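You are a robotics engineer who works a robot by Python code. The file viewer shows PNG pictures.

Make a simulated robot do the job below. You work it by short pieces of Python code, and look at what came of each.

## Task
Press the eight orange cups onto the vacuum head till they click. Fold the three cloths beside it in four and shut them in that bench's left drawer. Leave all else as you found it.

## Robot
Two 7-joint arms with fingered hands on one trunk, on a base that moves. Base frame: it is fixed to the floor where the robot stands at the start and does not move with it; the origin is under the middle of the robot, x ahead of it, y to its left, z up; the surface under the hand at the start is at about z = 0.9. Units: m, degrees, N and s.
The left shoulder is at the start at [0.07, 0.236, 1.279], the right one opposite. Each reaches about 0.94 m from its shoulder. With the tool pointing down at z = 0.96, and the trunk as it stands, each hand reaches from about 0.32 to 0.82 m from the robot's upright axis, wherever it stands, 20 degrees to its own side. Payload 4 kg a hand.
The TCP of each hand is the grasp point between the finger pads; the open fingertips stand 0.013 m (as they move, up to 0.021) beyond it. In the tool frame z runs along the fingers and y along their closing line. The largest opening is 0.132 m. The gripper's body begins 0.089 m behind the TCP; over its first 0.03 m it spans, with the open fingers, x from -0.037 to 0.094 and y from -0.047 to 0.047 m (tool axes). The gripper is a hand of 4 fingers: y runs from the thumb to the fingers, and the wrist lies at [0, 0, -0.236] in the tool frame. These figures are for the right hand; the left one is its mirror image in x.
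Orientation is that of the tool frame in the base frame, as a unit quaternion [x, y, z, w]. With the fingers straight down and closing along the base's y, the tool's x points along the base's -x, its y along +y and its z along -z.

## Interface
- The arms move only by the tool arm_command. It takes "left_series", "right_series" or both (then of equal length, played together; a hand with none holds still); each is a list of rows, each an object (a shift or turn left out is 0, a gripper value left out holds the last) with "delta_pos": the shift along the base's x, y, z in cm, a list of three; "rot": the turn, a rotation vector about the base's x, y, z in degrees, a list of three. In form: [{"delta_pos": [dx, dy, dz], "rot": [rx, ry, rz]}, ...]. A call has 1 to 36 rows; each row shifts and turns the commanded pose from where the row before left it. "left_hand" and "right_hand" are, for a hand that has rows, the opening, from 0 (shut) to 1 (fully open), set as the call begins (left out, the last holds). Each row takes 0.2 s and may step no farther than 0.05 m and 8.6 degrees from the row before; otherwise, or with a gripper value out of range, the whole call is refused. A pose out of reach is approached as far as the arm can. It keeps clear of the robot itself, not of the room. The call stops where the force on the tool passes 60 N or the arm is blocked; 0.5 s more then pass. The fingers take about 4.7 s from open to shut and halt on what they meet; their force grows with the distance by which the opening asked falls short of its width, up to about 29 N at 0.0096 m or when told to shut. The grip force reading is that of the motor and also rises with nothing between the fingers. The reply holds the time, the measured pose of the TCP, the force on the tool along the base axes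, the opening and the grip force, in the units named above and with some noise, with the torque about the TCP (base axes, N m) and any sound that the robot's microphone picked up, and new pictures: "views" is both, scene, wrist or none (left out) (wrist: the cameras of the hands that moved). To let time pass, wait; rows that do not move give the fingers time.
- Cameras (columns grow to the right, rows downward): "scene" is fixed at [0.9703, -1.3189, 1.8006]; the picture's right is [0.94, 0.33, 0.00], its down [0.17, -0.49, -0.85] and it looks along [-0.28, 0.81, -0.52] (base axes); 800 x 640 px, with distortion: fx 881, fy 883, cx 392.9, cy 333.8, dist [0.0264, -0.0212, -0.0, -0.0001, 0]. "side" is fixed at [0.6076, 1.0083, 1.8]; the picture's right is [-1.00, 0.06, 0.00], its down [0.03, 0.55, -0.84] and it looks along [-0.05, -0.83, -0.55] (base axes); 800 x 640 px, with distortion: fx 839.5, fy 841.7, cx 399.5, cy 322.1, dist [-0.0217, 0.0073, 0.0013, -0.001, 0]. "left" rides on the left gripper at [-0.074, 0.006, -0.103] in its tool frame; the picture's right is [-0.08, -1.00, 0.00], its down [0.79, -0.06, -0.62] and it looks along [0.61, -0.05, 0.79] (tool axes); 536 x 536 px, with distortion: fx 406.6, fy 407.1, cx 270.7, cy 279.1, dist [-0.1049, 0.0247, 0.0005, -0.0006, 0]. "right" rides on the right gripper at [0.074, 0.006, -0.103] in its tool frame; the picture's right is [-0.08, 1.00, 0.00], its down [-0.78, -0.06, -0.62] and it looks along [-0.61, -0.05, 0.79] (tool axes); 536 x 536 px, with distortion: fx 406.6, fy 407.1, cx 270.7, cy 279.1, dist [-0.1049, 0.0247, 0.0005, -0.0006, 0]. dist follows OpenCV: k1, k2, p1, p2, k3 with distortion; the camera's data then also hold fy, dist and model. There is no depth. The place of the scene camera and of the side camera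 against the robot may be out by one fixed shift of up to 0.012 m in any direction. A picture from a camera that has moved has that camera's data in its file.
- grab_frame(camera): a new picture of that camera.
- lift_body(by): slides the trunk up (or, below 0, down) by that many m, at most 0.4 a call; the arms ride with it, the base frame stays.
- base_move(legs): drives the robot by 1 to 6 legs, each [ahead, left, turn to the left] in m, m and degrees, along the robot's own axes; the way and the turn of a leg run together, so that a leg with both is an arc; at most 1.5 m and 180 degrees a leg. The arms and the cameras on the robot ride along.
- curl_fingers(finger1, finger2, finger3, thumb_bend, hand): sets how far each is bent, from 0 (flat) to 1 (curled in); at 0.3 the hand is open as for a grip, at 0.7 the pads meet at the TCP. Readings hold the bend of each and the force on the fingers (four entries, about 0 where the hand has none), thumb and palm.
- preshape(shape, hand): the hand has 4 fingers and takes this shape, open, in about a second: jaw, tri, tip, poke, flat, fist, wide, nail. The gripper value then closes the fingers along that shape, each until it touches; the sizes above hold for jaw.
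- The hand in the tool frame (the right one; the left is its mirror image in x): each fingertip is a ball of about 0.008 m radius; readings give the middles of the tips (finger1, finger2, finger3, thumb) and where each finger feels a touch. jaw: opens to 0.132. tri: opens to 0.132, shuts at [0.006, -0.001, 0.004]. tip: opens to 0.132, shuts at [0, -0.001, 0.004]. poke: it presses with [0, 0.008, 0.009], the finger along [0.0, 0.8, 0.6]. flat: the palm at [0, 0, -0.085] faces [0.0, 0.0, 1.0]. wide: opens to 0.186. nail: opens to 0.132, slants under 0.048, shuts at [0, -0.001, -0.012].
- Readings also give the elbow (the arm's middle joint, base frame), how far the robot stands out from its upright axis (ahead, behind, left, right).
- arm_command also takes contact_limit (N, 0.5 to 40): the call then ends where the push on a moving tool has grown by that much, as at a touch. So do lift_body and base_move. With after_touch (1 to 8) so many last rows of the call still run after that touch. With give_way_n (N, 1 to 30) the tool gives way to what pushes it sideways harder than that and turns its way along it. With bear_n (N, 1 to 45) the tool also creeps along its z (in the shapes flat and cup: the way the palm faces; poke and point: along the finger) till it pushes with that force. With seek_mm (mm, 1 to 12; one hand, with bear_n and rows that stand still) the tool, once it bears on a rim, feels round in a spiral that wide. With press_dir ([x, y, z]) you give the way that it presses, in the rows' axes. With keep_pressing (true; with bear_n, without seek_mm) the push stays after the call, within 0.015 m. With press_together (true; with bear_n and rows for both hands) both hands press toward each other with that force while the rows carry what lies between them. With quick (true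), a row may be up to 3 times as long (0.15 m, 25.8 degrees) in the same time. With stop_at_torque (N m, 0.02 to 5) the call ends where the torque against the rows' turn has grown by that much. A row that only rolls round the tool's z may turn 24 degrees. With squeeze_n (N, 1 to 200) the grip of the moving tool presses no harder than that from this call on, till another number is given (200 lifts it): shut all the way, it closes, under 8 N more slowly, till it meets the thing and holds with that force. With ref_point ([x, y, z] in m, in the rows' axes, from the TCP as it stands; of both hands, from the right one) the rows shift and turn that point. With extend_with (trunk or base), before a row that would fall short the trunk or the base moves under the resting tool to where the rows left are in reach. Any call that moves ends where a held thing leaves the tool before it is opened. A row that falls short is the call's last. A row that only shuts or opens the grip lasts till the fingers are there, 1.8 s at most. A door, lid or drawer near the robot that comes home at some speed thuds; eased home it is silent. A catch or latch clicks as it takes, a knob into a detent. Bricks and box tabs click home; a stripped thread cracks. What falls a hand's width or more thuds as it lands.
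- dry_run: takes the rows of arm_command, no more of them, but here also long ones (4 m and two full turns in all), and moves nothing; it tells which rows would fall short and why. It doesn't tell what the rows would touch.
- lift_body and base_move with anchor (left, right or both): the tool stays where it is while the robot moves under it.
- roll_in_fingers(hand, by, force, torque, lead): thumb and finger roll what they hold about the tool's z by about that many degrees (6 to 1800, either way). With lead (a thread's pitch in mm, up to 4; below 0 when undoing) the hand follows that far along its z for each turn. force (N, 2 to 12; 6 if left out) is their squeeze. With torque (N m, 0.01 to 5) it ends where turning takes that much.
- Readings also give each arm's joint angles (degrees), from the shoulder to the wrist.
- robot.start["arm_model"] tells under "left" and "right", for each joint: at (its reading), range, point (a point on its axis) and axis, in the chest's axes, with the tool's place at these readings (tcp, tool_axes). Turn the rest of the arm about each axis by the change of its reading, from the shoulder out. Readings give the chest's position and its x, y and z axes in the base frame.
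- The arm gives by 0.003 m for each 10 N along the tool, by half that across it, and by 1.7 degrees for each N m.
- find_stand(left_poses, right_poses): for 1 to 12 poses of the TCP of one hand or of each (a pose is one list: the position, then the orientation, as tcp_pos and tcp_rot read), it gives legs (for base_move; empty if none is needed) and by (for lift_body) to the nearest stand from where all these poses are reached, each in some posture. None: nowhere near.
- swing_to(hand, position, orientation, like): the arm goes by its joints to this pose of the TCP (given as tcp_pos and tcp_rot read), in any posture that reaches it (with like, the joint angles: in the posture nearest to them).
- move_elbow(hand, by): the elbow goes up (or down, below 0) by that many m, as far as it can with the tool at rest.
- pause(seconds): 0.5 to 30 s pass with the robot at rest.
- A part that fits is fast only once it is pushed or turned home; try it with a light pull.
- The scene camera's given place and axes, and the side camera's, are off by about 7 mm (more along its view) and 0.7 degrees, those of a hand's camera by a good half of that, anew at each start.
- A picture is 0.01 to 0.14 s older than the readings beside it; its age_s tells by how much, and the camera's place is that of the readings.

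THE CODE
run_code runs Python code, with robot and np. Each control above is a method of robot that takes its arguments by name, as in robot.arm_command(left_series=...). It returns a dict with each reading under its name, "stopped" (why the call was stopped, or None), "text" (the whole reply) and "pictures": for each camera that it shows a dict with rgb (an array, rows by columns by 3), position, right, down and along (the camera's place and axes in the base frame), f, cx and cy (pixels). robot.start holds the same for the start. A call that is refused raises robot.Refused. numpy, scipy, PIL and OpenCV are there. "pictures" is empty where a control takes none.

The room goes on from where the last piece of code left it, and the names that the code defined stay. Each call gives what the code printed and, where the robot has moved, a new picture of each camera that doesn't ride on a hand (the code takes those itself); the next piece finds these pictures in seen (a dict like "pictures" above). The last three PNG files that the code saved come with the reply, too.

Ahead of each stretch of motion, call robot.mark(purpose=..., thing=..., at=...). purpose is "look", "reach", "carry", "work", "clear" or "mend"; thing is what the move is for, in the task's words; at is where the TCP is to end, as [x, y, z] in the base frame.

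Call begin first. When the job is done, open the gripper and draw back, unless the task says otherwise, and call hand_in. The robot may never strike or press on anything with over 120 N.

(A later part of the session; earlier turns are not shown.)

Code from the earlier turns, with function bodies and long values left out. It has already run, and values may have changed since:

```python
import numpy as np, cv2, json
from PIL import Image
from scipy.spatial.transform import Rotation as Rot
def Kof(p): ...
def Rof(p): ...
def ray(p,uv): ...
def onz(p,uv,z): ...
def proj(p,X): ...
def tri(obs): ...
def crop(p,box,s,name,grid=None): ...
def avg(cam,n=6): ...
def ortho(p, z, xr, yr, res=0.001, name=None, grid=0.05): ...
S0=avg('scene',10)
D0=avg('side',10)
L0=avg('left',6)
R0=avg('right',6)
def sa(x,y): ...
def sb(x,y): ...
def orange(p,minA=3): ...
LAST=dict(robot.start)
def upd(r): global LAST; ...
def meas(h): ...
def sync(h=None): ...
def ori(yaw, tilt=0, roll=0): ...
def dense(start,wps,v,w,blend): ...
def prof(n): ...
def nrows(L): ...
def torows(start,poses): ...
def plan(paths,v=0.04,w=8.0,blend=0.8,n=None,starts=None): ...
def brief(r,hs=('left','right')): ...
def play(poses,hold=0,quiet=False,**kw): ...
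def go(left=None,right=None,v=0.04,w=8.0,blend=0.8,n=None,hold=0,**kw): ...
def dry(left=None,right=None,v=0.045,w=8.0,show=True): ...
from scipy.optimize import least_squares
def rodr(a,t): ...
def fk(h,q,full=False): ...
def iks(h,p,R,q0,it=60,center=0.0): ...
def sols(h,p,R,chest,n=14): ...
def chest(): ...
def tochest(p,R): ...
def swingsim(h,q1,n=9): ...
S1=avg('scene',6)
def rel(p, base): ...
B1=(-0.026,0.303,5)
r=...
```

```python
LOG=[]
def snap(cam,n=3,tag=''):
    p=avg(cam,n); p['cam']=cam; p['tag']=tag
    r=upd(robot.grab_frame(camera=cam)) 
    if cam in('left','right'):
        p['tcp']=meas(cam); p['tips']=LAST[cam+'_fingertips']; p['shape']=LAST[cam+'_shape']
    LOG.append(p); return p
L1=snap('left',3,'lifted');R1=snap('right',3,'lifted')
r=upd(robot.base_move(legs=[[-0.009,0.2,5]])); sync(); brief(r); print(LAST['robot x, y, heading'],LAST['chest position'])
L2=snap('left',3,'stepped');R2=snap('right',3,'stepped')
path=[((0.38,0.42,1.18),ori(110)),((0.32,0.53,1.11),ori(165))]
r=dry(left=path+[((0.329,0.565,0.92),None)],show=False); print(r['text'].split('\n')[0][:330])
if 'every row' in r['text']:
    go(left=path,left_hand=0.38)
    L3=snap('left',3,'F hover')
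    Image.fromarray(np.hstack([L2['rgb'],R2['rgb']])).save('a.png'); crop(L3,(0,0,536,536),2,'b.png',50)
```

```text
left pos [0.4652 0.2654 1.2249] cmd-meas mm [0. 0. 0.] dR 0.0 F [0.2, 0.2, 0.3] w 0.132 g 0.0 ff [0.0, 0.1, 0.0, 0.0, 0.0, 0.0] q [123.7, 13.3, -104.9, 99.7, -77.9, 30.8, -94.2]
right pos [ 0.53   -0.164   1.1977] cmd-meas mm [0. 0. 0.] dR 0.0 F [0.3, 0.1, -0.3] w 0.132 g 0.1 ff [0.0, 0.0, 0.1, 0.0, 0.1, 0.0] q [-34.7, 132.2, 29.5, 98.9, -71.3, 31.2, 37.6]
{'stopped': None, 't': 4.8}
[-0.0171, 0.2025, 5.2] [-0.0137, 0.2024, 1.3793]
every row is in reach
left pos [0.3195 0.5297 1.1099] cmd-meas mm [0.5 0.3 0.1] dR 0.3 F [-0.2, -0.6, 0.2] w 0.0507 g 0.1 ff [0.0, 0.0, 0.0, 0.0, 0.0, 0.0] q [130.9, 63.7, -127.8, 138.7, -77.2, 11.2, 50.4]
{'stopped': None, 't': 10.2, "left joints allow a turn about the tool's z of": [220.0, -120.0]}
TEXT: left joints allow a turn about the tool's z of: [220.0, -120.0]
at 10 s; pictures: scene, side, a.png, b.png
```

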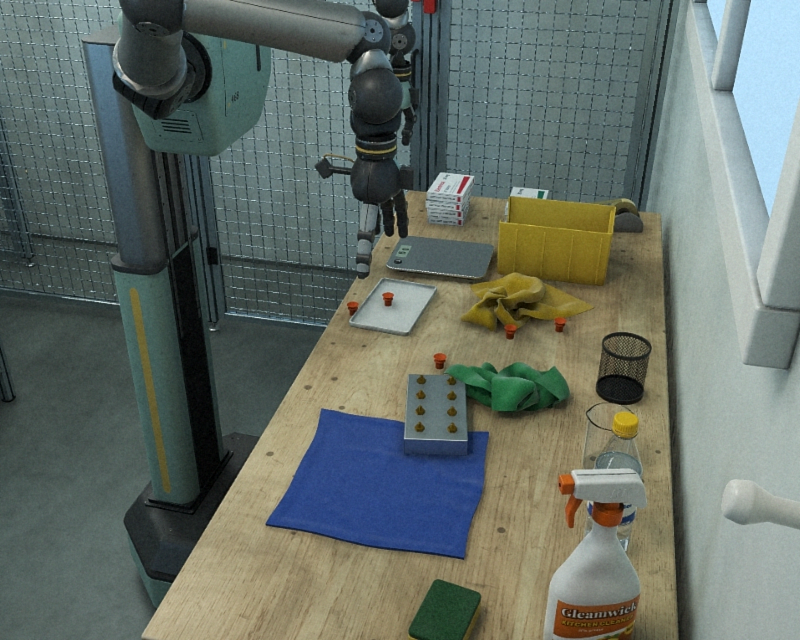

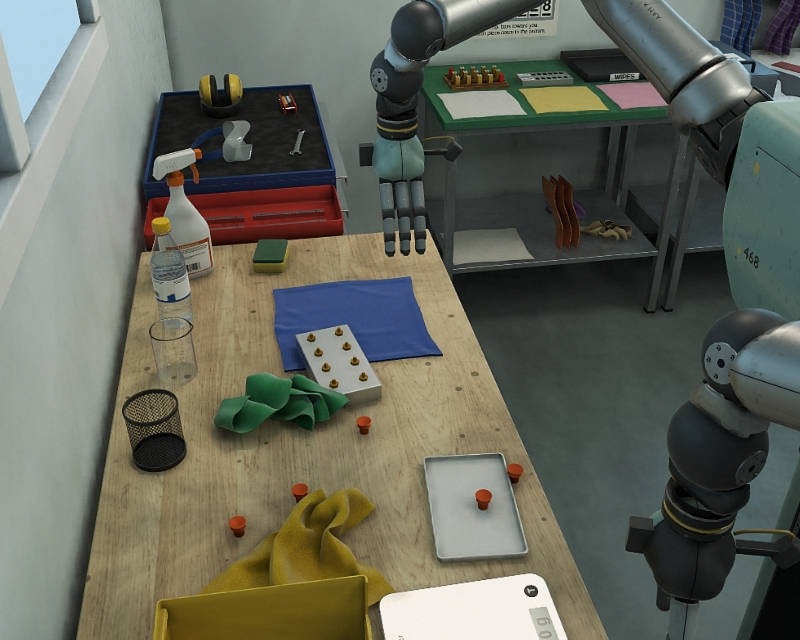

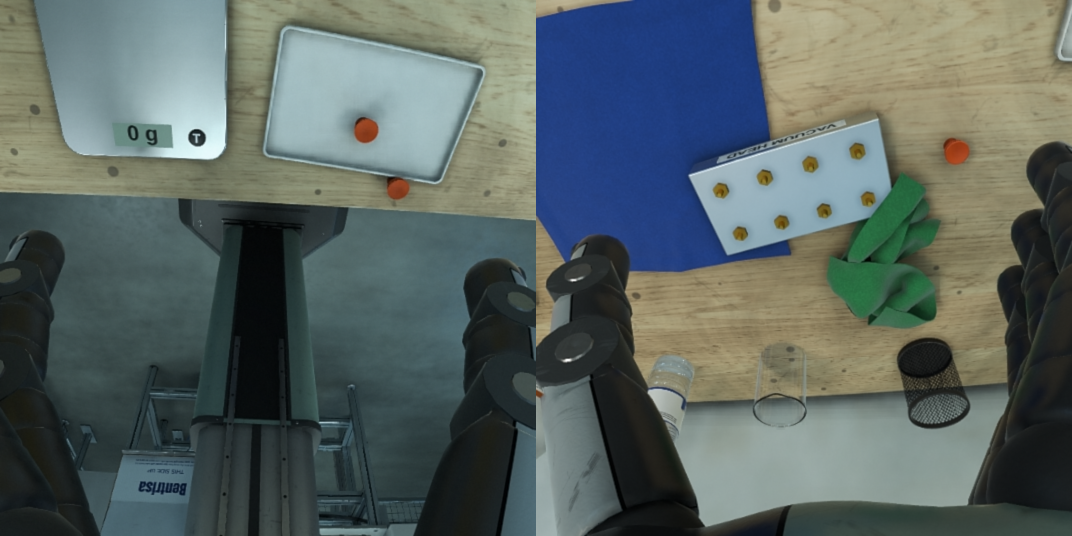

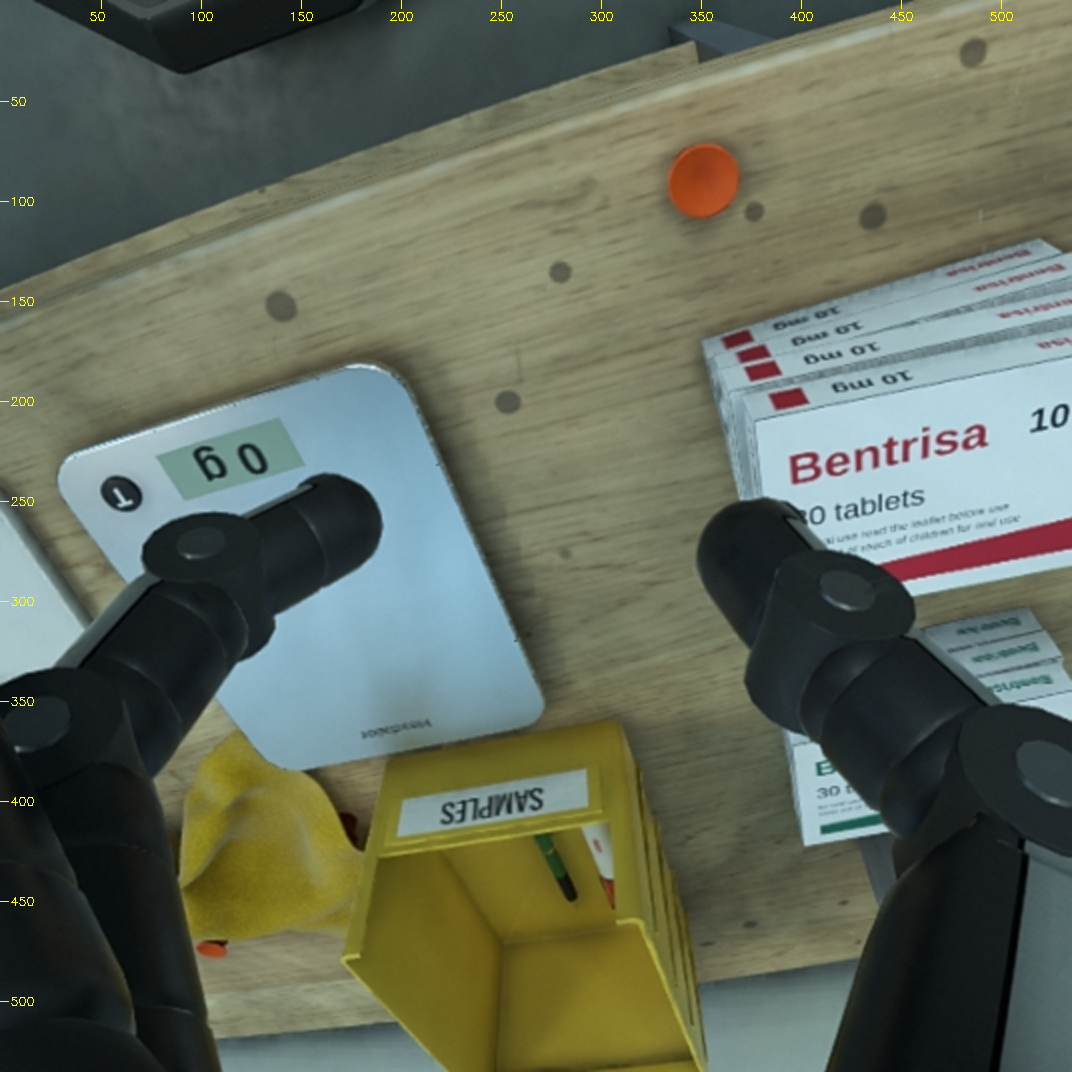

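```python
L3=snap('left',10,'F hover')
def gam(im,g=0.6): return (255*(im/255.)**g).astype(np.uint8)
crop(gam(L3['rgb']),(80,350,220,490),7,'a.png',20); crop(gam(L3['rgb']),(0,0,536,180),2.4,'b.png',50)
print(onz(L3,(174,412),0.925), onz(L3,(351.5,90),0.934))
R2=snap('right',10,'stepped'); crop(R2,(140,90,440,340),4,'c.png',20)
```

```text
[0.64622797 0.34609406 0.925     ] [0.31526192 0.5829848  0.934     ]
at 10 s; pictures: a.png, b.png, c.png
```

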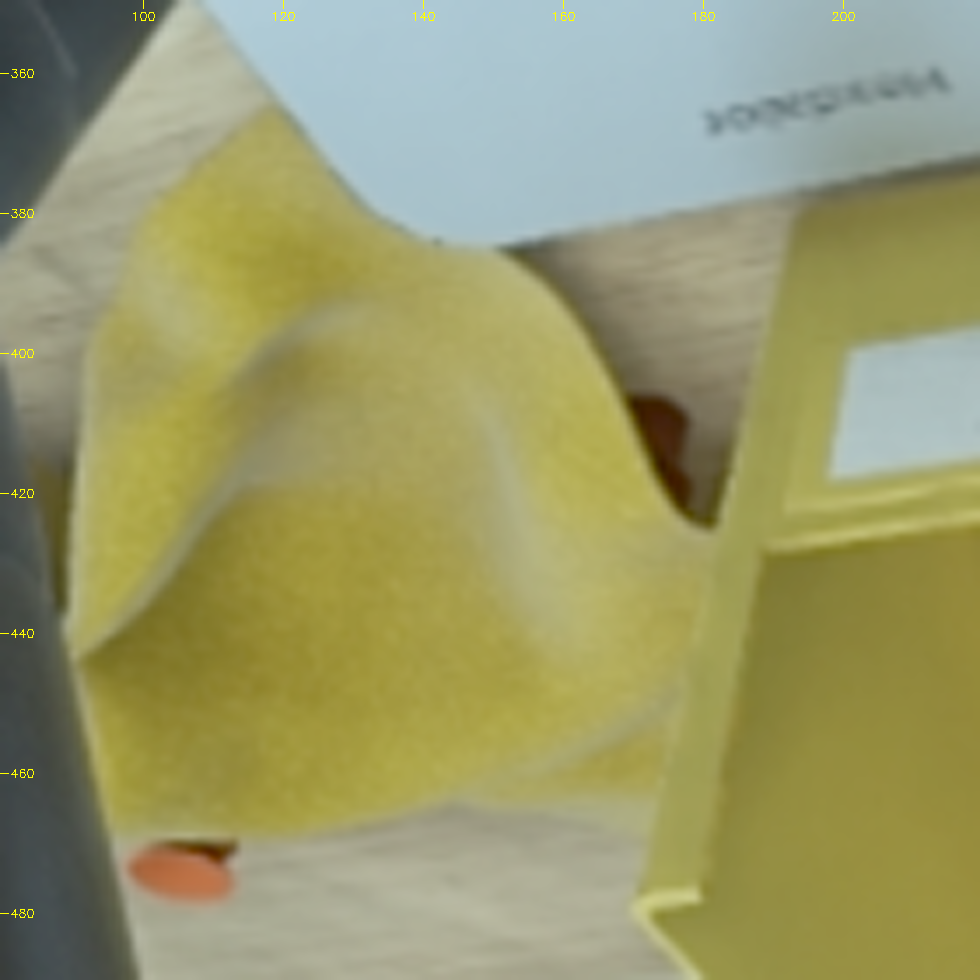

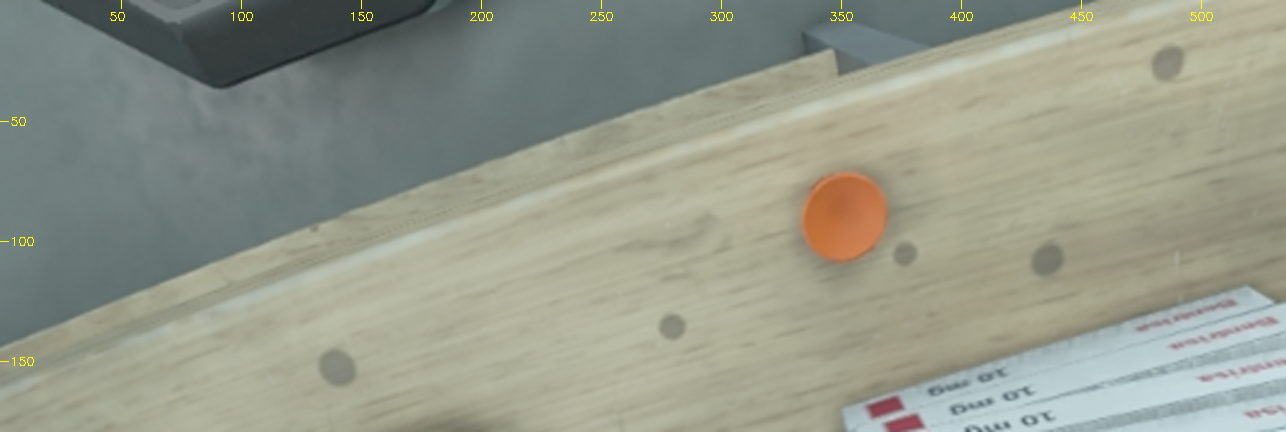

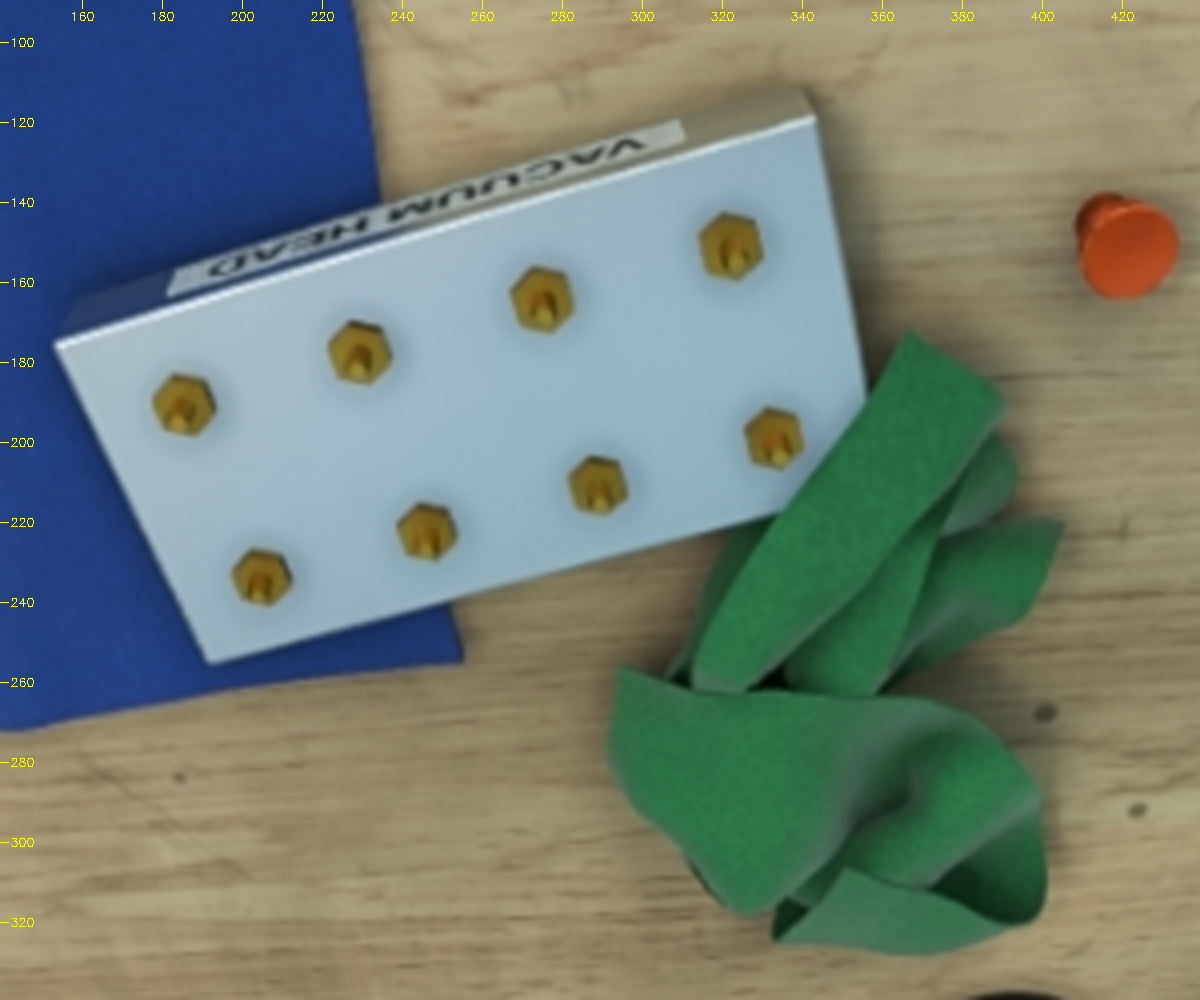

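```python
from scipy import ndimage as ndi
for p,c in((S0,'scene'),(S1,'scene'),(D0,'side'),(L0,'left'),(R0,'right')): p['cam']=c
L0['tcp']=(np.array(robot.start['left_tcp_pos']),Rot.from_quat(robot.start['left_tcp_rot']))
R0['tcp']=(np.array(robot.start['right_tcp_pos']),Rot.from_quat(robot.start['right_tcp_rot']))
D1=snap('side',10)
def knots(p,z=0.908,show=None):
    res=0.001; xr=(0.28,1.0); yr=(-0.7,0.8)
    im=ortho(p,z,xr,yr,res,None,None).astype(float); g=im.mean(2)
    r,gg,b=im[...,0],im[...,1],im[...,2]
    bg=np.stack([cv2.medianBlur(im[...,k].astype(np.uint8),41) for k in range(3)],2).astype(float)
    wood=(bg[...,0]>90)&(bg[...,0]>bg[...,2]*1.12)&(bg[...,0]<bg[...,2]*1.75)&(np.abs(bg[...,0]-bg[...,1])<35)
    d=1-ndi.gaussian_filter(g,1.0)/(bg.mean(2)+1)
    m=(d>0.17); l,n=ndi.label(m); out=[]
    for i,s in enumerate(ndi.find_objects(l)):
        mm=l[s]==i+1; a=mm.sum(); hh,ww=mm.shape
        if not(14<a<220) or max(hh,ww)>1.6*min(hh,ww) or a<0.6*hh*ww: continue
        wgt=d[s]*mm; cy,cx=ndi.center_of_mass(wgt); cy+=s[0].start; cx+=s[1].start
        if not wood[int(cy),int(cx)] or d[s].max()>0.6: continue
        X=np.array([xr[1]-cy*res,yr[1]-cx*res,z]); out.append((X,proj(p,X)[0],a))
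    return out
PICS=dict(S=S1,D=D1,L0=L0,L1=L1,L2=L2,L3=L3,R0=R0,R1=R1,R2=R2)
KN={k:knots(p) for k,p in PICS.items()}
for k in KN: print(k,[(tuple(X[:2].round(3).tolist()),int(a)) for X,uv,a in KN[k]])
```

```text
S [((0.924, -0.344), 28), ((0.905, -0.187), 98), ((0.858, 0.584), 112), ((0.842, 0.654), 23), ((0.806, -0.391), 113), ((0.785, -0.3), 17), ((0.608, 0.144), 40), ((0.549, 0.309), 39), ((0.53, -0.496), 44), ((0.526, 0.586), 15), ((0.514, 0.659), 182), ((0.48, -0.194), 90), ((0.479, 0.596), 20), ((0.453, 0.591), 40), ((0.445, 0.003), 66), ((0.434, -0.118), 124), ((0.43, 0.588), 25), ((0.419, -0.347), 117), ((0.4, -0.158), 166), ((0.385, -0.008), 50), ((0.351, 0.649), 120), ((0.351, 0.531), 36), ((0.352, 0.189), 30), ((0.342, 0.419), 123), ((0.343, 0.603), 21), ((0.3, 0.682), 46)]
D [((0.988, -0.221), 98), ((0.985, -0.385), 16), ((0.985, -0.656), 17), ((0.972, -0.656), 24), ((0.961, -0.696), 117), ((0.946, -0.649), 16), ((0.936, -0.192), 66), ((0.913, -0.194), 117), ((0.896, -0.579), 21), ((0.816, -0.399), 114), ((0.819, -0.509), 26), ((0.8, 0.03), 22), ((0.761, -0.01), 46), ((0.716, -0.644), 63), ((0.487, -0.206), 91), ((0.449, -0.009), 73), ((0.44, -0.131), 116), ((0.428, -0.361), 106), ((0.407, -0.172), 159), ((0.39, -0.02), 46), ((0.353, 0.176), 38)]
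L0 [((0.477, -0.189), 81), ((0.44, 0.006), 62), ((0.431, -0.114), 113), ((0.398, -0.154), 157), ((0.382, -0.005), 48), ((0.347, 0.189), 33)]
L1 [((0.477, -0.189), 84), ((0.44, 0.006), 64), ((0.431, -0.114), 111), ((0.398, -0.154), 151), ((0.382, -0.005), 46), ((0.346, 0.189), 32)]
L2 [((0.441, 0.008), 64), ((0.392, 0.5), 87), ((0.382, -0.003), 38), ((0.347, 0.192), 39), ((0.342, 0.53), 45), ((0.335, 0.421), 125)]
L3 [((0.835, 0.659), 37), ((0.444, 0.286), 26), ((0.395, 0.5), 88), ((0.384, 0.595), 54), ((0.344, 0.648), 90), ((0.345, 0.531), 51), ((0.338, 0.422), 122), ((0.336, 0.604), 26), ((0.294, 0.68), 63)]
R0 [((0.95, -0.229), 50), ((0.942, -0.631), 25), ((0.855, -0.563), 18), ((0.797, -0.533), 38), ((0.783, -0.392), 104), ((0.784, -0.497), 21), ((0.52, -0.49), 32)]
R1 [((0.973, -0.152), 16), ((0.956, -0.227), 50), ((0.948, -0.635), 51), ((0.935, -0.509), 19), ((0.924, -0.332), 21), ((0.906, -0.195), 55), ((0.884, -0.197), 104), ((0.86, -0.565), 18), ((0.787, -0.392), 106), ((0.788, -0.498), 23), ((0.687, -0.625), 49), ((0.521, -0.491), 34), ((0.475, -0.2), 48)]
R2 [((0.972, -0.139), 37), ((0.952, -0.215), 62), ((0.94, -0.199), 19), ((0.928, -0.11), 30), ((0.923, -0.323), 19), ((0.904, -0.187), 47), ((0.882, -0.189), 104), ((0.799, -0.527), 27), ((0.785, -0.384), 97), ((0.778, 0.028), 21), ((0.74, -0.01), 45), ((0.474, -0.191), 16)]
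at 10 s; pictures: none, as the robot has not moved
```

```python
CAL={c:np.zeros(6) for c in('scene','side','left','right')}
def cal(p,x=None,dt=None):
    x=CAL[p['cam']] if x is None else x
    R=Rof(p); q=dict(p)
    q['position']=np.array(p['position'],float)+R.T@x[:3]+(0 if dt is None else dt)
    R2_=Rot.from_rotvec(x[3:]).as_matrix()@R
    q['right'],q['down'],q['along']=R2_; return q
def fproj(p,X):
    Xc=(np.atleast_2d(X)-p['position'])@np.array([p['right'],p['down'],p['along']]).T
    x=Xc[:,0]/Xc[:,2];y=Xc[:,1]/Xc[:,2];k1,k2,p1,p2,k3=p['dist'];r2=x*x+y*y;f=1+k1*r2+k2*r2*r2
    return np.stack([(x*f+2*p1*x*y+p2*(r2+2*x*x))*p['f']+p['cx'],(y*f+p1*(r2+2*y*y)+2*p2*x*y)*p['fy']+p['cy']],1)
def cluster(KN,tol=0.028):
    cl=[]
    for k in KN:
        for X,uv,a in KN[k]:
            best=None
            for c in cl:
                dd=np.linalg.norm(c['X']-X)
                if k not in c['obs'] and dd<tol and 0.55<a/c['a']<1.8 and (best is None or dd<best[0]): best=(dd,c)
            if best: best[1]['obs'][k]=uv
            else: cl.append(dict(X=X,a=a,obs={k:uv},plane=True))
    return [c for c in cl if len(c['obs'])>1]
def BA(PICS,pts,verbose=True,zfix=None):
    cams=['scene','side','left','right']; hp=[k for k in PICS if PICS[k]['cam'] in('left','right')]
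    x0=np.r_[np.concatenate([CAL[c] for c in cams]),np.zeros(3*len(hp)),0.908,np.concatenate([c['X'] for c in pts])]
    o=24+3*len(hp)
    idx={k:[i for i,c in enumerate(pts) if k in c['obs']] for k in PICS}
    def res(x):
        X=x[o+1:].reshape(-1,3); out=[]
        for k,p in PICS.items():
            if not idx[k]: continue
            ci=cams.index(p['cam']); dt=x[24+3*hp.index(k):27+3*hp.index(k)] if k in hp else None
            q=cal(p,x[6*ci:6*ci+6],dt)
            out.append(((fproj(q,X[idx[k]])-np.array([pts[i]['obs'][k] for i in idx[k]]))/0.5).ravel())
        out.append(np.array([(X[i,2]-x[o])/0.0002 for i,c in enumerate(pts) if c.get('plane')]))
        for ci in range(4):
            out.append(x[6*ci:6*ci+3]/(0.008 if ci<2 else 0.003)); out.append(x[6*ci+3:6*ci+6]/np.radians(0.6 if ci<2 else 0.35))
        out.append(x[24:o]/0.0012)
        if zfix: out.append([(x[o]-zfix)/0.0005])
        return np.concatenate(out)
    s=least_squares(res,x0,loss='soft_l1',f_scale=2,x_scale=0.005,max_nfev=40); x=s.x
    X=x[o+1:].reshape(-1,3)
    for ci,c in enumerate(cams): CAL[c]=x[6*ci:6*ci+6].copy(); print(c,(CAL[c][:3]*1000).round(1),np.degrees(CAL[c][3:]).round(2))
    print('table z',x[o].round(4),'cost',round(s.cost,1))
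    DT={k:x[24+3*i:27+3*i] for i,k in enumerate(hp)}; print({k:(v*1000).round(1).tolist() for k,v in DT.items()})
    for i,c in enumerate(pts):
        c['X']=X[i]; c['err']={k:round(float(np.linalg.norm(fproj(cal(PICS[k],None,DT.get(k)),X[i])[0]-uv)),1) for k,uv in c['obs'].items()}
        if verbose and (c.get('name') or max(c['err'].values())>1.5): print(c.get('name'),X[i].round(4),c['err'])
    return x[o],DT
KP=cluster(KN); print(len(KP))
def rc(x,y): return (140+x/4-.5,90+y/4-.5)
named=[dict(name='C',X=np.array([.604,-.023,.935]),obs=dict(S=sa(440,465),D=sb(521,363),R2=rc(1129,250))),
 dict(name='A',X=np.array([.439,.153,.94]),obs=dict(S=sa(232,220),D=sb(880,583),L0=(79,166),L2=(366.5,130.5))),
 dict(name='B',X=np.array([.384,.1,.935]),obs=dict(S=sa(91,258),D=sb(974,505),L0=(154,228),L2=(398,189))),
 dict(name='D',X=np.array([.70,.12,.935]),obs=dict(S=sa(722,349),D=sb(329,565))),
 dict(name='E',X=np.array([.785,.18,.935]),obs=dict(S=sa(921,321),D=sb(142,664),L3=(80+181/7-.5,350+874/7-.5))),
 dict(name='F',X=np.array([.32,.58,.935]),obs=dict(S=(401.9,211.0),L3=(351.5,90))),
 dict(name='h1',X=np.array([.573,-.108,.942]),obs=dict(S=sa(314,538),D=sb(573,254),R2=rc(817,119))),
 dict(name='h3',X=np.array([.627,-.286,.942]),obs=dict(S=sa(298,795),D=sb(470,74),R2=rc(54,345))),
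 dict(name='h4',X=np.array([.72,-.257,.942]),obs=dict(S=sa(549,802),D=sb(318,105),R2=rc(210,664))),
 dict(name='n11',X=np.array([.6,-.124,.956]),obs=dict(S=sa(366,545),D=sb(521,219),R2=rc(736,266))),
 dict(name='n12',X=np.array([.65,-.109,.956]),obs=dict(S=sa(487,550),D=sb(432,240),R2=rc(779,458))),
 dict(name='n41',X=np.array([.64,-.255,.956]),obs=dict(S=sa(358,732),D=sb(447,87),R2=rc(178,422))),
 dict(name='n42',X=np.array([.69,-.24,.956]),obs=dict(S=sa(490,737),D=sb(363,105),R2=rc(258,594)))]
zt,DT=BA(PICS,KP+named)
```

```text
26
scene [4.2 2.2 1.5] [0.11 0.23 0.14]
side [ 0.2  4.4 -8.6] [ 0.37 -0.4  -0.41]
left [ 3.  -3.7  2.4] [-0.13  0.33 -0.22]
right [ 0.9  7.7 -1.4] [-0.34 -0.33  0.11]
table z 0.899 cost 197.4
{'L0': [-0.1, 0.1, -0.3], 'L1': [-0.4, -0.3, 0.0], 'L2': [0.3, -0.2, 0.0], 'L3': [-0.4, 0.0, -0.3], 'R0': [-1.1, 0.5, 0.4], 'R1': [-0.0, 0.3, -0.4], 'R2': [1.9, -0.6, 0.7]}
None [ 0.9406 -0.3248  0.899 ] {'S': 14.2, 'R1': 0.5, 'R2': 1.3}
None [ 0.905  -0.1861  0.8992] {'S': 1.5, 'D': 0.3, 'R1': 7.9}
None [ 0.8028 -0.3879  0.8989] {'S': 1.9, 'D': 1.3, 'R0': 0.8, 'R1': 1.0, 'R2': 0.6}
None [ 0.9429 -0.6291  0.8992] {'D': 5.3, 'R0': 8.5}
None [ 0.974  -0.2158  0.899 ] {'R0': 0.5, 'R1': 0.5, 'R2': 2.2}
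C [ 0.598  -0.0158  0.9225] {'S': 0.4, 'D': 0.2, 'R2': 0.3}
A [0.4322 0.163  0.9269] {'S': 0.1, 'D': 0.2, 'L0': 0.1, 'L2': 0.3}
B [0.3767 0.1096 0.9227] {'S': 0.3, 'D': 0.4, 'L0': 0.4, 'L2': 0.1}
D [0.6959 0.1283 0.9232] {'S': 0.0, 'D': 0.0}
E [0.7805 0.186  0.9225] {'S': 0.6, 'D': 0.1, 'L3': 0.6}
F [0.3159 0.5867 0.9196] {'S': 0.1, 'L3': 0.0}
h1 [ 0.5662 -0.098   0.9294] {'S': 0.7, 'D': 0.4, 'R2': 0.3}
h3 [ 0.6204 -0.279   0.9335] {'S': 0.5, 'D': 0.6, 'R2': 0.4}
h4 [ 0.714  -0.2504  0.9339] {'S': 0.7, 'D': 0.2, 'R2': 0.4}
n11 [ 0.5959 -0.1156  0.9432] {'S': 0.5, 'D': 0.8, 'R2': 0.6}
n12 [ 0.6454 -0.1009  0.9423] {'S': 0.3, 'D': 0.5, 'R2': 0.4}
n41 [ 0.635  -0.2479  0.9459] {'S': 0.4, 'D': 0.5, 'R2': 0.3}
n42 [ 0.6848 -0.2328  0.945 ] {'S': 0.7, 'D': 0.5, 'R2': 0.5}
at 10 s; pictures: none, as the robot has not moved
```

```python
KP=[c for c in KP if max(c['err'].values())<2.0]
zt,DT=BA(PICS,KP+named,verbose=False)
def tipsw(p): 
    P_,R=p['tcp']; return P_+R.apply(np.array(p['tips']))
def overlay(p,box,s,name,pts=(),circles=(),g=0.6,tips=True):
    q=cal(p); x0,y0,x1,y1=box
    c=cv2.resize(np.ascontiguousarray(gam(p['rgb'],g)[y0:y1,x0:x1]),None,fx=s,fy=s,interpolation=cv2.INTER_CUBIC)
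    f=lambda uv:((np.array(uv)-[x0,y0]+.5)*s-.5)
    if tips and 'tips' in p:
        for X in tipsw(p):
            d=X-q['position']; D_=np.linalg.norm(d); d/=D_; a=np.cross(d,[0.3,0.2,1]); a/=np.linalg.norm(a); b=np.cross(d,a)
            t=np.linspace(0,6.283,40); uv=f(fproj(q,X+0.008*(np.outer(np.cos(t),a)+np.outer(np.sin(t),b))))
            if np.abs(uv).max()<5000: cv2.polylines(c,[uv.round().astype(np.int32)],True,(0,255,0),1)
    for X in pts: cv2.drawMarker(c,tuple(f(fproj(q,X)[0]).round().astype(int).tolist()),(0,255,255),cv2.MARKER_CROSS,12,1)
    for X,r_ in circles:
        t=np.linspace(0,6.283,40); uv=f(fproj(q,np.array(X)+r_*np.stack([np.cos(t),np.sin(t),0*t],1))); cv2.polylines(c,[uv.round().astype(np.int32)],True,(0,255,255),1)
    if name: Image.fromarray(c).save(name)
    return c
overlay(L3,(100,200,460,360),3.5,'a.png'); overlay(R2,(0,120,536,360),2.4,'b.png'); overlay(L2,(0,200,536,360),2.4,'c.png')
print(L3['tips'])
```

```text
scene [3.8 5.9 6.8] [-0.06  0.22  0.05]
side [ 0.1  7.9 -6.7] [ 0.18 -0.42 -0.45]
left [ 3.  -2.   1.2] [-0.21  0.35 -0.25]
right [ 0.8  3.3 -2.4] [ 0.53 -0.25  0.35]
table z 0.9011 cost 16.6
{'L0': [0.0, 0.1, -0.2], 'L1': [-0.4, -0.3, 0.1], 'L2': [0.4, -0.3, 0.0], 'L3': [-0.2, 0.0, -0.2], 'R0': [-0.0, -0.2, 0.3], 'R1': [-0.3, -0.0, 0.1], 'R2': [0.4, 0.3, 0.1]}
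[[-0.0227, 0.1012, -0.0107], [0.0005, 0.0326, 0.0048], [0.0231, 0.1022, -0.011], [-0.0007, -0.0347, 0.0043]]
at 10 s; pictures: a.png, b.png, c.png
```

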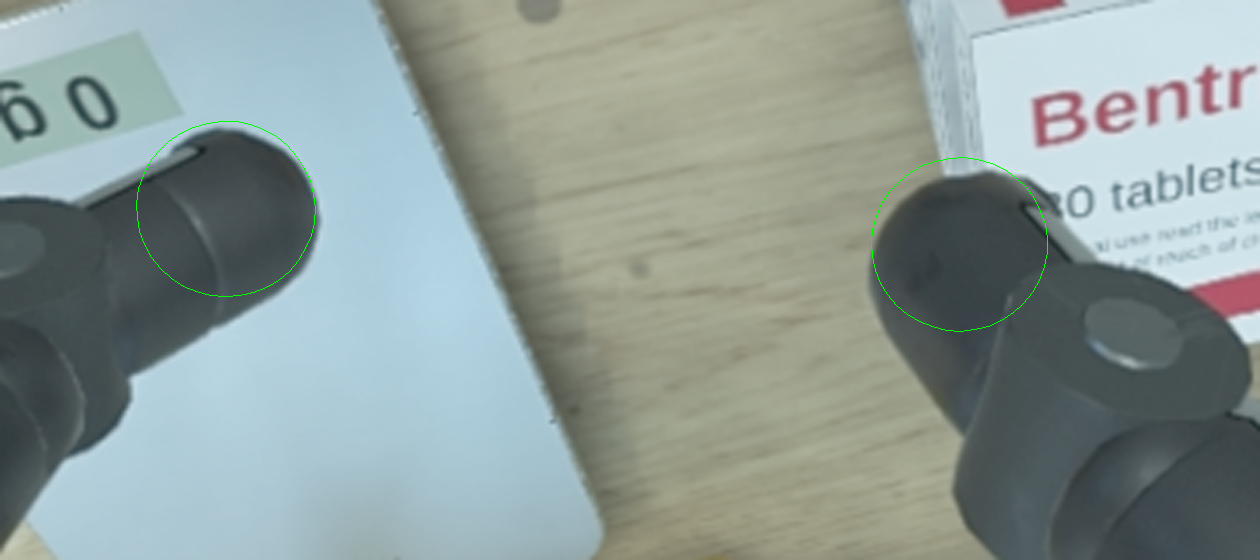

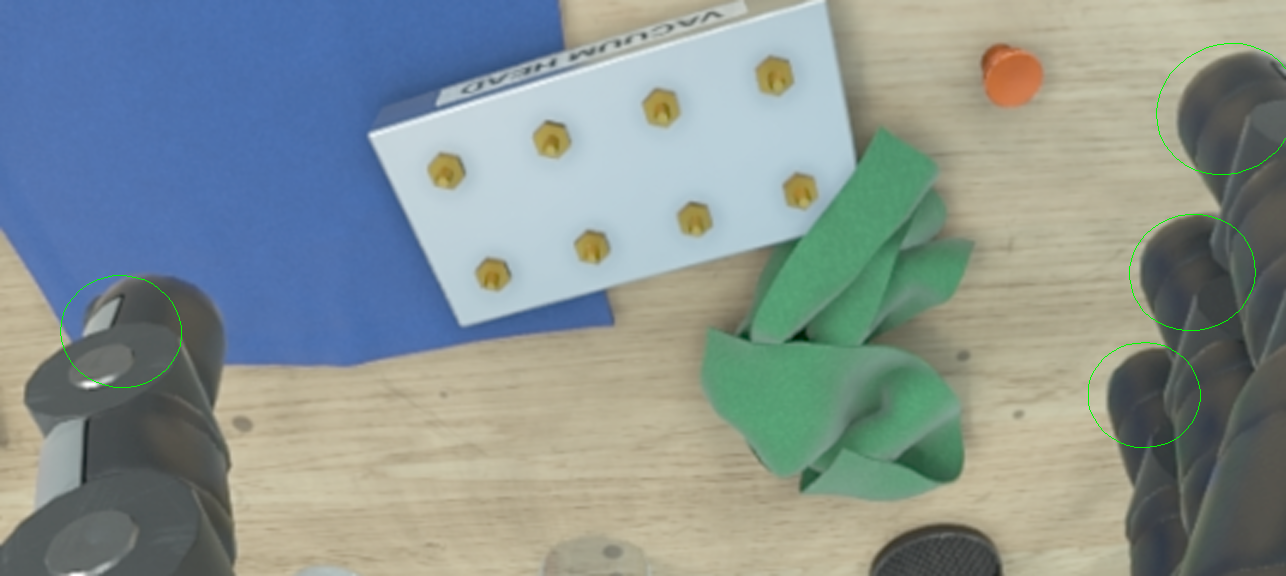

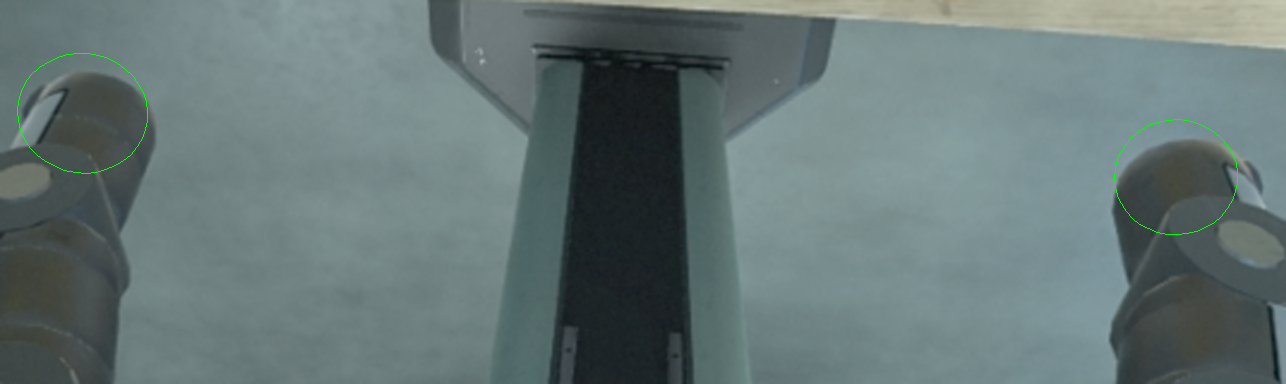

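```python
import inspect
TIPOBS=[('L3',(0,0.0329,0.0048),(165.5,260.1)),('L3',(0,-0.0347,0.0043),(372.9,273.2)),('R2',(0,0.074,0.005),(499.5,231)),('R2',(0,-0.076,0.004),(68.3,256))]
def BA(PICS,pts,verbose=True,zfix=None):
    cams=['scene','side','left','right']; hp=[k for k in PICS if PICS[k]['cam'] in('left','right')]
    x0=np.r_[np.concatenate([CAL[c] for c in cams]),np.zeros(3*len(hp)),0.901,np.concatenate([c['X'] for c in pts])]
    o=24+3*len(hp)
    idx={k:[i for i,c in enumerate(pts) if k in c['obs']] for k in PICS}
    def res(x):
        X=x[o+1:].reshape(-1,3); out=[]
        for k,p in PICS.items():
            if not idx[k]: continue
            ci=cams.index(p['cam']); dt=x[24+3*hp.index(k):27+3*hp.index(k)] if k in hp else None
            q=cal(p,x[6*ci:6*ci+6],dt)
            out.append(((fproj(q,X[idx[k]])-np.array([pts[i]['obs'][k] for i in idx[k]]))/0.5).ravel())
        for k,t,uv in TIPOBS:
            p=PICS[k]; ci=cams.index(p['cam']); q=cal(p,x[6*ci:6*ci+6])
            out.append((fproj(q,p['tcp'][0]+p['tcp'][1].apply(t))[0]-uv)/2.0)
        out.append(np.array([(X[i,2]-x[o])/0.0002 for i,c in enumerate(pts) if c.get('plane')]))
        for ci in range(4):
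            out.append(x[6*ci:6*ci+3]/(0.008 if ci<2 else 0.003)); out.append(x[6*ci+3:6*ci+6]/np.radians(0.6 if ci<2 else 0.35))
        out.append(x[24:o]/0.0015)
        if zfix: out.append([(x[o]-zfix)/0.0005])
        return np.concatenate(out)
    s=least_squares(res,x0,loss='soft_l1',f_scale=2,x_scale=0.005,max_nfev=40); x=s.x
    X=x[o+1:].reshape(-1,3)
    for ci,c in enumerate(cams): CAL[c]=x[6*ci:6*ci+6].copy(); print(c,(CAL[c][:3]*1000).round(1),np.degrees(CAL[c][3:]).round(2))
    print('table z',x[o].round(4),'cost',round(s.cost,1))
    DT={k:x[24+3*i:27+3*i] for i,k in enumerate(hp)}; print({k:(v*1000).round(1).tolist() for k,v in DT.items()})
    for i,c in enumerate(pts):
        c['X']=X[i]; c['err']={k:round(float(np.linalg.norm(fproj(cal(PICS[k],None,DT.get(k)),X[i])[0]-uv)),1) for k,uv in c['obs'].items()}
        if verbose and (c.get('name') or max(c['err'].values())>1.5): print(c.get('name'),X[i].round(4),c['err'])
    return x[o],DT
zt,DT=BA(PICS,KP+named)
NP={c['name']:c['X'] for c in named}
F=onz(cal(L3),(351.5,90),zt+0.023); print('F',F)
go(left=[((F[0],F[1],1.02),ori(165)),((F[0],F[1],0.955),None)],left_hand=0.32)
L4=snap('left',8,'F near'); overlay(L4,(130,100,420,340),4,'a.png',circles=[(F,0.011),((F[0],F[1],zt),0.007)])
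crop(gam(L4['rgb']),(0,0,536,536),2,'b.png',50)
```

```text
scene [ 1.   6.4 -1.6] [-0.04  0.16 -0.  ]
side [ -0.8   7.8 -10.9] [ 0.13 -0.47 -0.51]
left [ 2.7 -2.6  0.2] [-0.1   0.29 -0.36]
right [-3.5  4.  -5.5] [ 0.44 -0.25  0.31]
table z 0.9009 cost 22.3
{'L0': [-0.6, -0.9, 0.2], 'L1': [-0.9, -1.2, 0.9], 'L2': [-0.0, -0.2, 0.3], 'L3': [0.1, 0.0, -0.7], 'R0': [0.1, 0.1, -0.2], 'R1': [0.1, 0.2, -0.1], 'R2': [1.0, 1.9, -0.2]}
C [ 0.5972 -0.0183  0.9234] {'S': 0.7, 'D': 0.4, 'R2': 0.5}
A [0.4318 0.1625 0.9284] {'S': 0.2, 'D': 0.1, 'L0': 0.1, 'L2': 0.2}
B [0.3761 0.1089 0.9243] {'S': 0.4, 'D': 0.3, 'L0': 0.4, 'L2': 0.2}
D [0.6958 0.1266 0.9241] {'S': 0.1, 'D': 0.1}
E [0.7807 0.1846 0.9237] {'S': 0.3, 'D': 0.2, 'L3': 0.3}
F [0.3161 0.5868 0.922 ] {'S': 0.0, 'L3': 0.0}
h1 [ 0.5652 -0.1008  0.9305] {'S': 0.4, 'D': 0.5, 'R2': 0.3}
h3 [ 0.6197 -0.2822  0.9351] {'S': 0.3, 'D': 0.3, 'R2': 0.3}
h4 [ 0.7138 -0.2536  0.9358] {'S': 0.2, 'D': 0.4, 'R2': 0.1}
n11 [ 0.5949 -0.1183  0.9443] {'S': 0.3, 'D': 0.6, 'R2': 0.4}
n12 [ 0.6447 -0.1034  0.9436] {'S': 0.3, 'D': 0.4, 'R2': 0.3}
n41 [ 0.6343 -0.251   0.9475] {'S': 0.2, 'D': 0.3, 'R2': 0.2}
n42 [ 0.6844 -0.2359  0.9467] {'S': 0.3, 'D': 0.3, 'R2': 0.3}
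F [0.31569493 0.58661993 0.92389021]
left pos [0.3152 0.5862 0.9555] cmd-meas mm [ 0.5  0.4 -0.5] dR 0.3 F [-0.6, -0.7, 0.1] w 0.0423 g 0.0 ff [0.1, 0.0, 0.0, 0.0, 0.0, 0.1] q [99.6, 71.7, -124.9, 125.5, -67.1, -12.3, 30.4]
{'stopped': None, 't': 11.9, "left joints allow a turn about the tool's z of": [200.0, -140.0]}
TEXT: left joints allow a turn about the tool's z of: [200.0, -140.0]
at 12 s; pictures: scene, side, a.png, b.png
```

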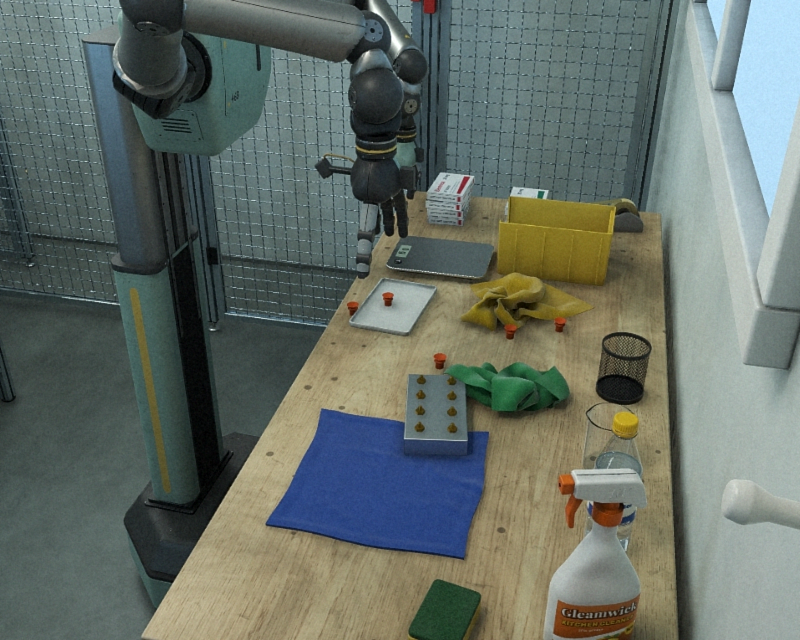

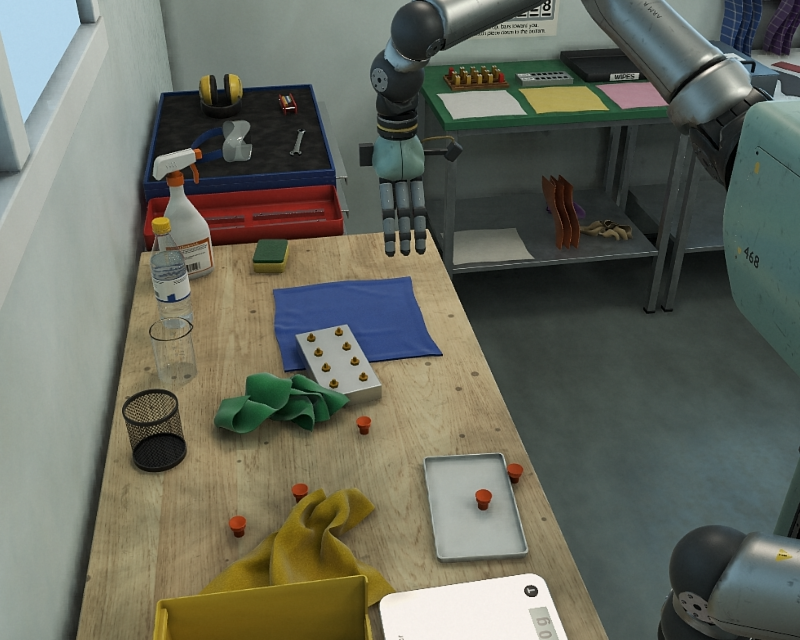

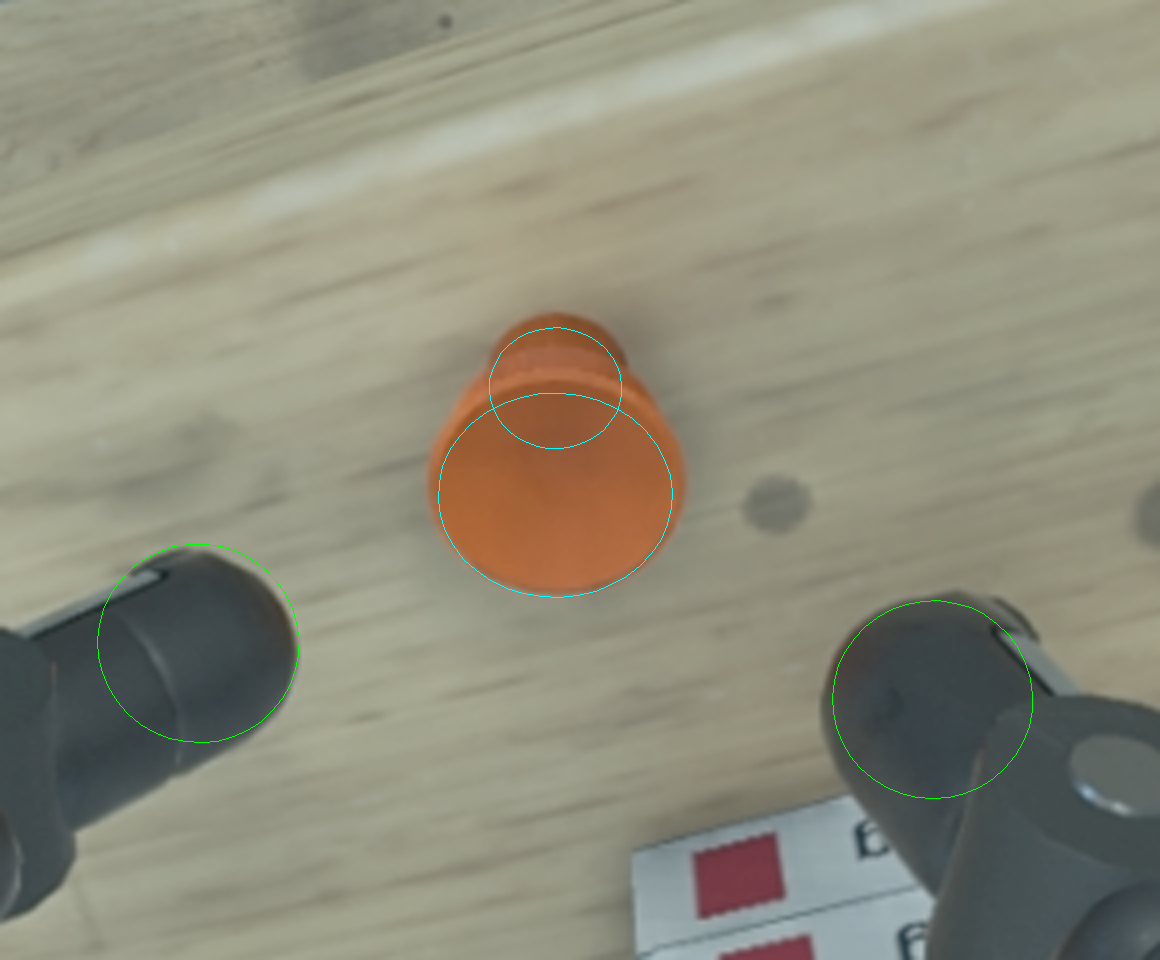

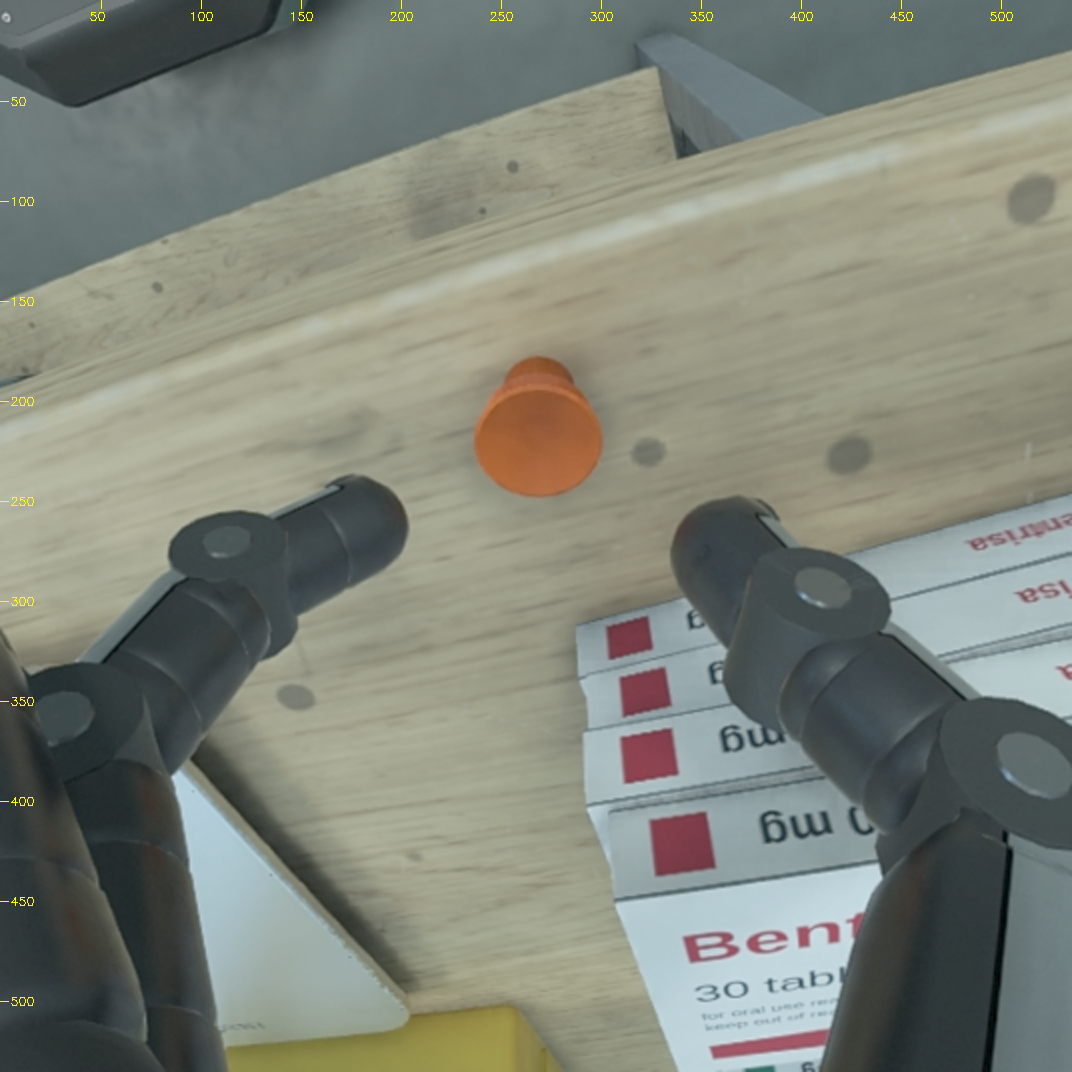

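```python
def omask(im):
    im=im.astype(float); r,g,b=im[...,0],im[...,1],im[...,2]
    return (r-g)/(r+g+b+15)
def ocontour(p,uv,rad=70,th=0.16):
    m=omask(p['rgb']); s=4
    x0,y0=int(max(0,uv[0]-rad)),int(max(0,uv[1]-rad)); sub=m[y0:int(uv[1]+rad),x0:int(uv[0]+rad)]
    big=cv2.resize(sub.astype(np.float32),None,fx=s,fy=s,interpolation=cv2.INTER_CUBIC)
    cs,_=cv2.findContours((big>th).astype(np.uint8),cv2.RETR_EXTERNAL,cv2.CHAIN_APPROX_NONE)
    c=max(cs,key=cv2.contourArea)[:,0].astype(float); return (c+.5)/s-.5+[x0,y0]
def rays(q,uvs):
    x=cv2.undistortPointsIter(np.array(uvs,float)[:,None],Kof(q),np.array(q['dist'],float),None,None,(3,50,1e-9))[:,0]
    d=np.c_[x,np.ones(len(x))]@Rof(q); return d/np.linalg.norm(d,axis=1,keepdims=True)
def sil(q,d,base,axis,prof_):
    # signed miss (m) of rays against a body of revolution
    o=np.array(q['position']); out=[]
    for h,r_ in prof_:
        c=base+axis*h; t=((c-o)@axis)/(d@axis); X=o+d*t[:,None]; out.append(np.linalg.norm(X-c,axis=1)-r_)
    return np.min(out,0)
def mkprof(H=0.022,R_=0.012,r_=0.0075,h1=0.011):
    return [(h,r_) for h in np.linspace(0,0.016,9)]+[(h1+(H-0.0015-h1)*s,r_+(R_-r_)*s) for s in np.linspace(0,1,7)]+[(H,R_)]
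obs=[]
for p in (L3,L4):
    q=cal(p); c=ocontour(p,fproj(q,F)[0])[::4]; obs.append((q,rays(q,c)))
UP=np.array([0,0,1.])
def res(x): return np.concatenate([sil(q,d,np.array([x[0],x[1],x[2]]),UP,mkprof(*x[3:7])) for q,d in obs])*1000
s=least_squares(res,[F[0],F[1],zt,0.022,0.012,0.0075,0.011],x_scale=0.001,loss='soft_l1',f_scale=0.2); print(s.x.round(4),np.std(s.fun))
q=cal(L4); print('leg foot',onz(q,(319,25),0.0).round(3),'shelf corner',[onz(q,(328,34),z).round(3) for z in(0.15,0.25)],'base',onz(q,(38,52),0.03).round(3),onz(q,(130,15),0.03).round(3))
print('shelf tri',tri([(q,(328,34)),(cal(L3),(347,21))]))
```

```text
[0.3166 0.5867 0.8967 0.0234 0.0122 0.0075 0.011 ] 0.31061488763241374
leg foot [0.346 0.697 0.   ] shelf corner [array([0.351, 0.699, 0.15 ]), array([0.338, 0.688, 0.25 ])] base [0.258 0.05  0.03 ] [0.238 0.29  0.03 ]
shelf tri (array([0.34968699, 0.69797479, 0.1641024 ]), [0.0009, 0.0009])
at 12 s; pictures: none, as the robot has not moved
```

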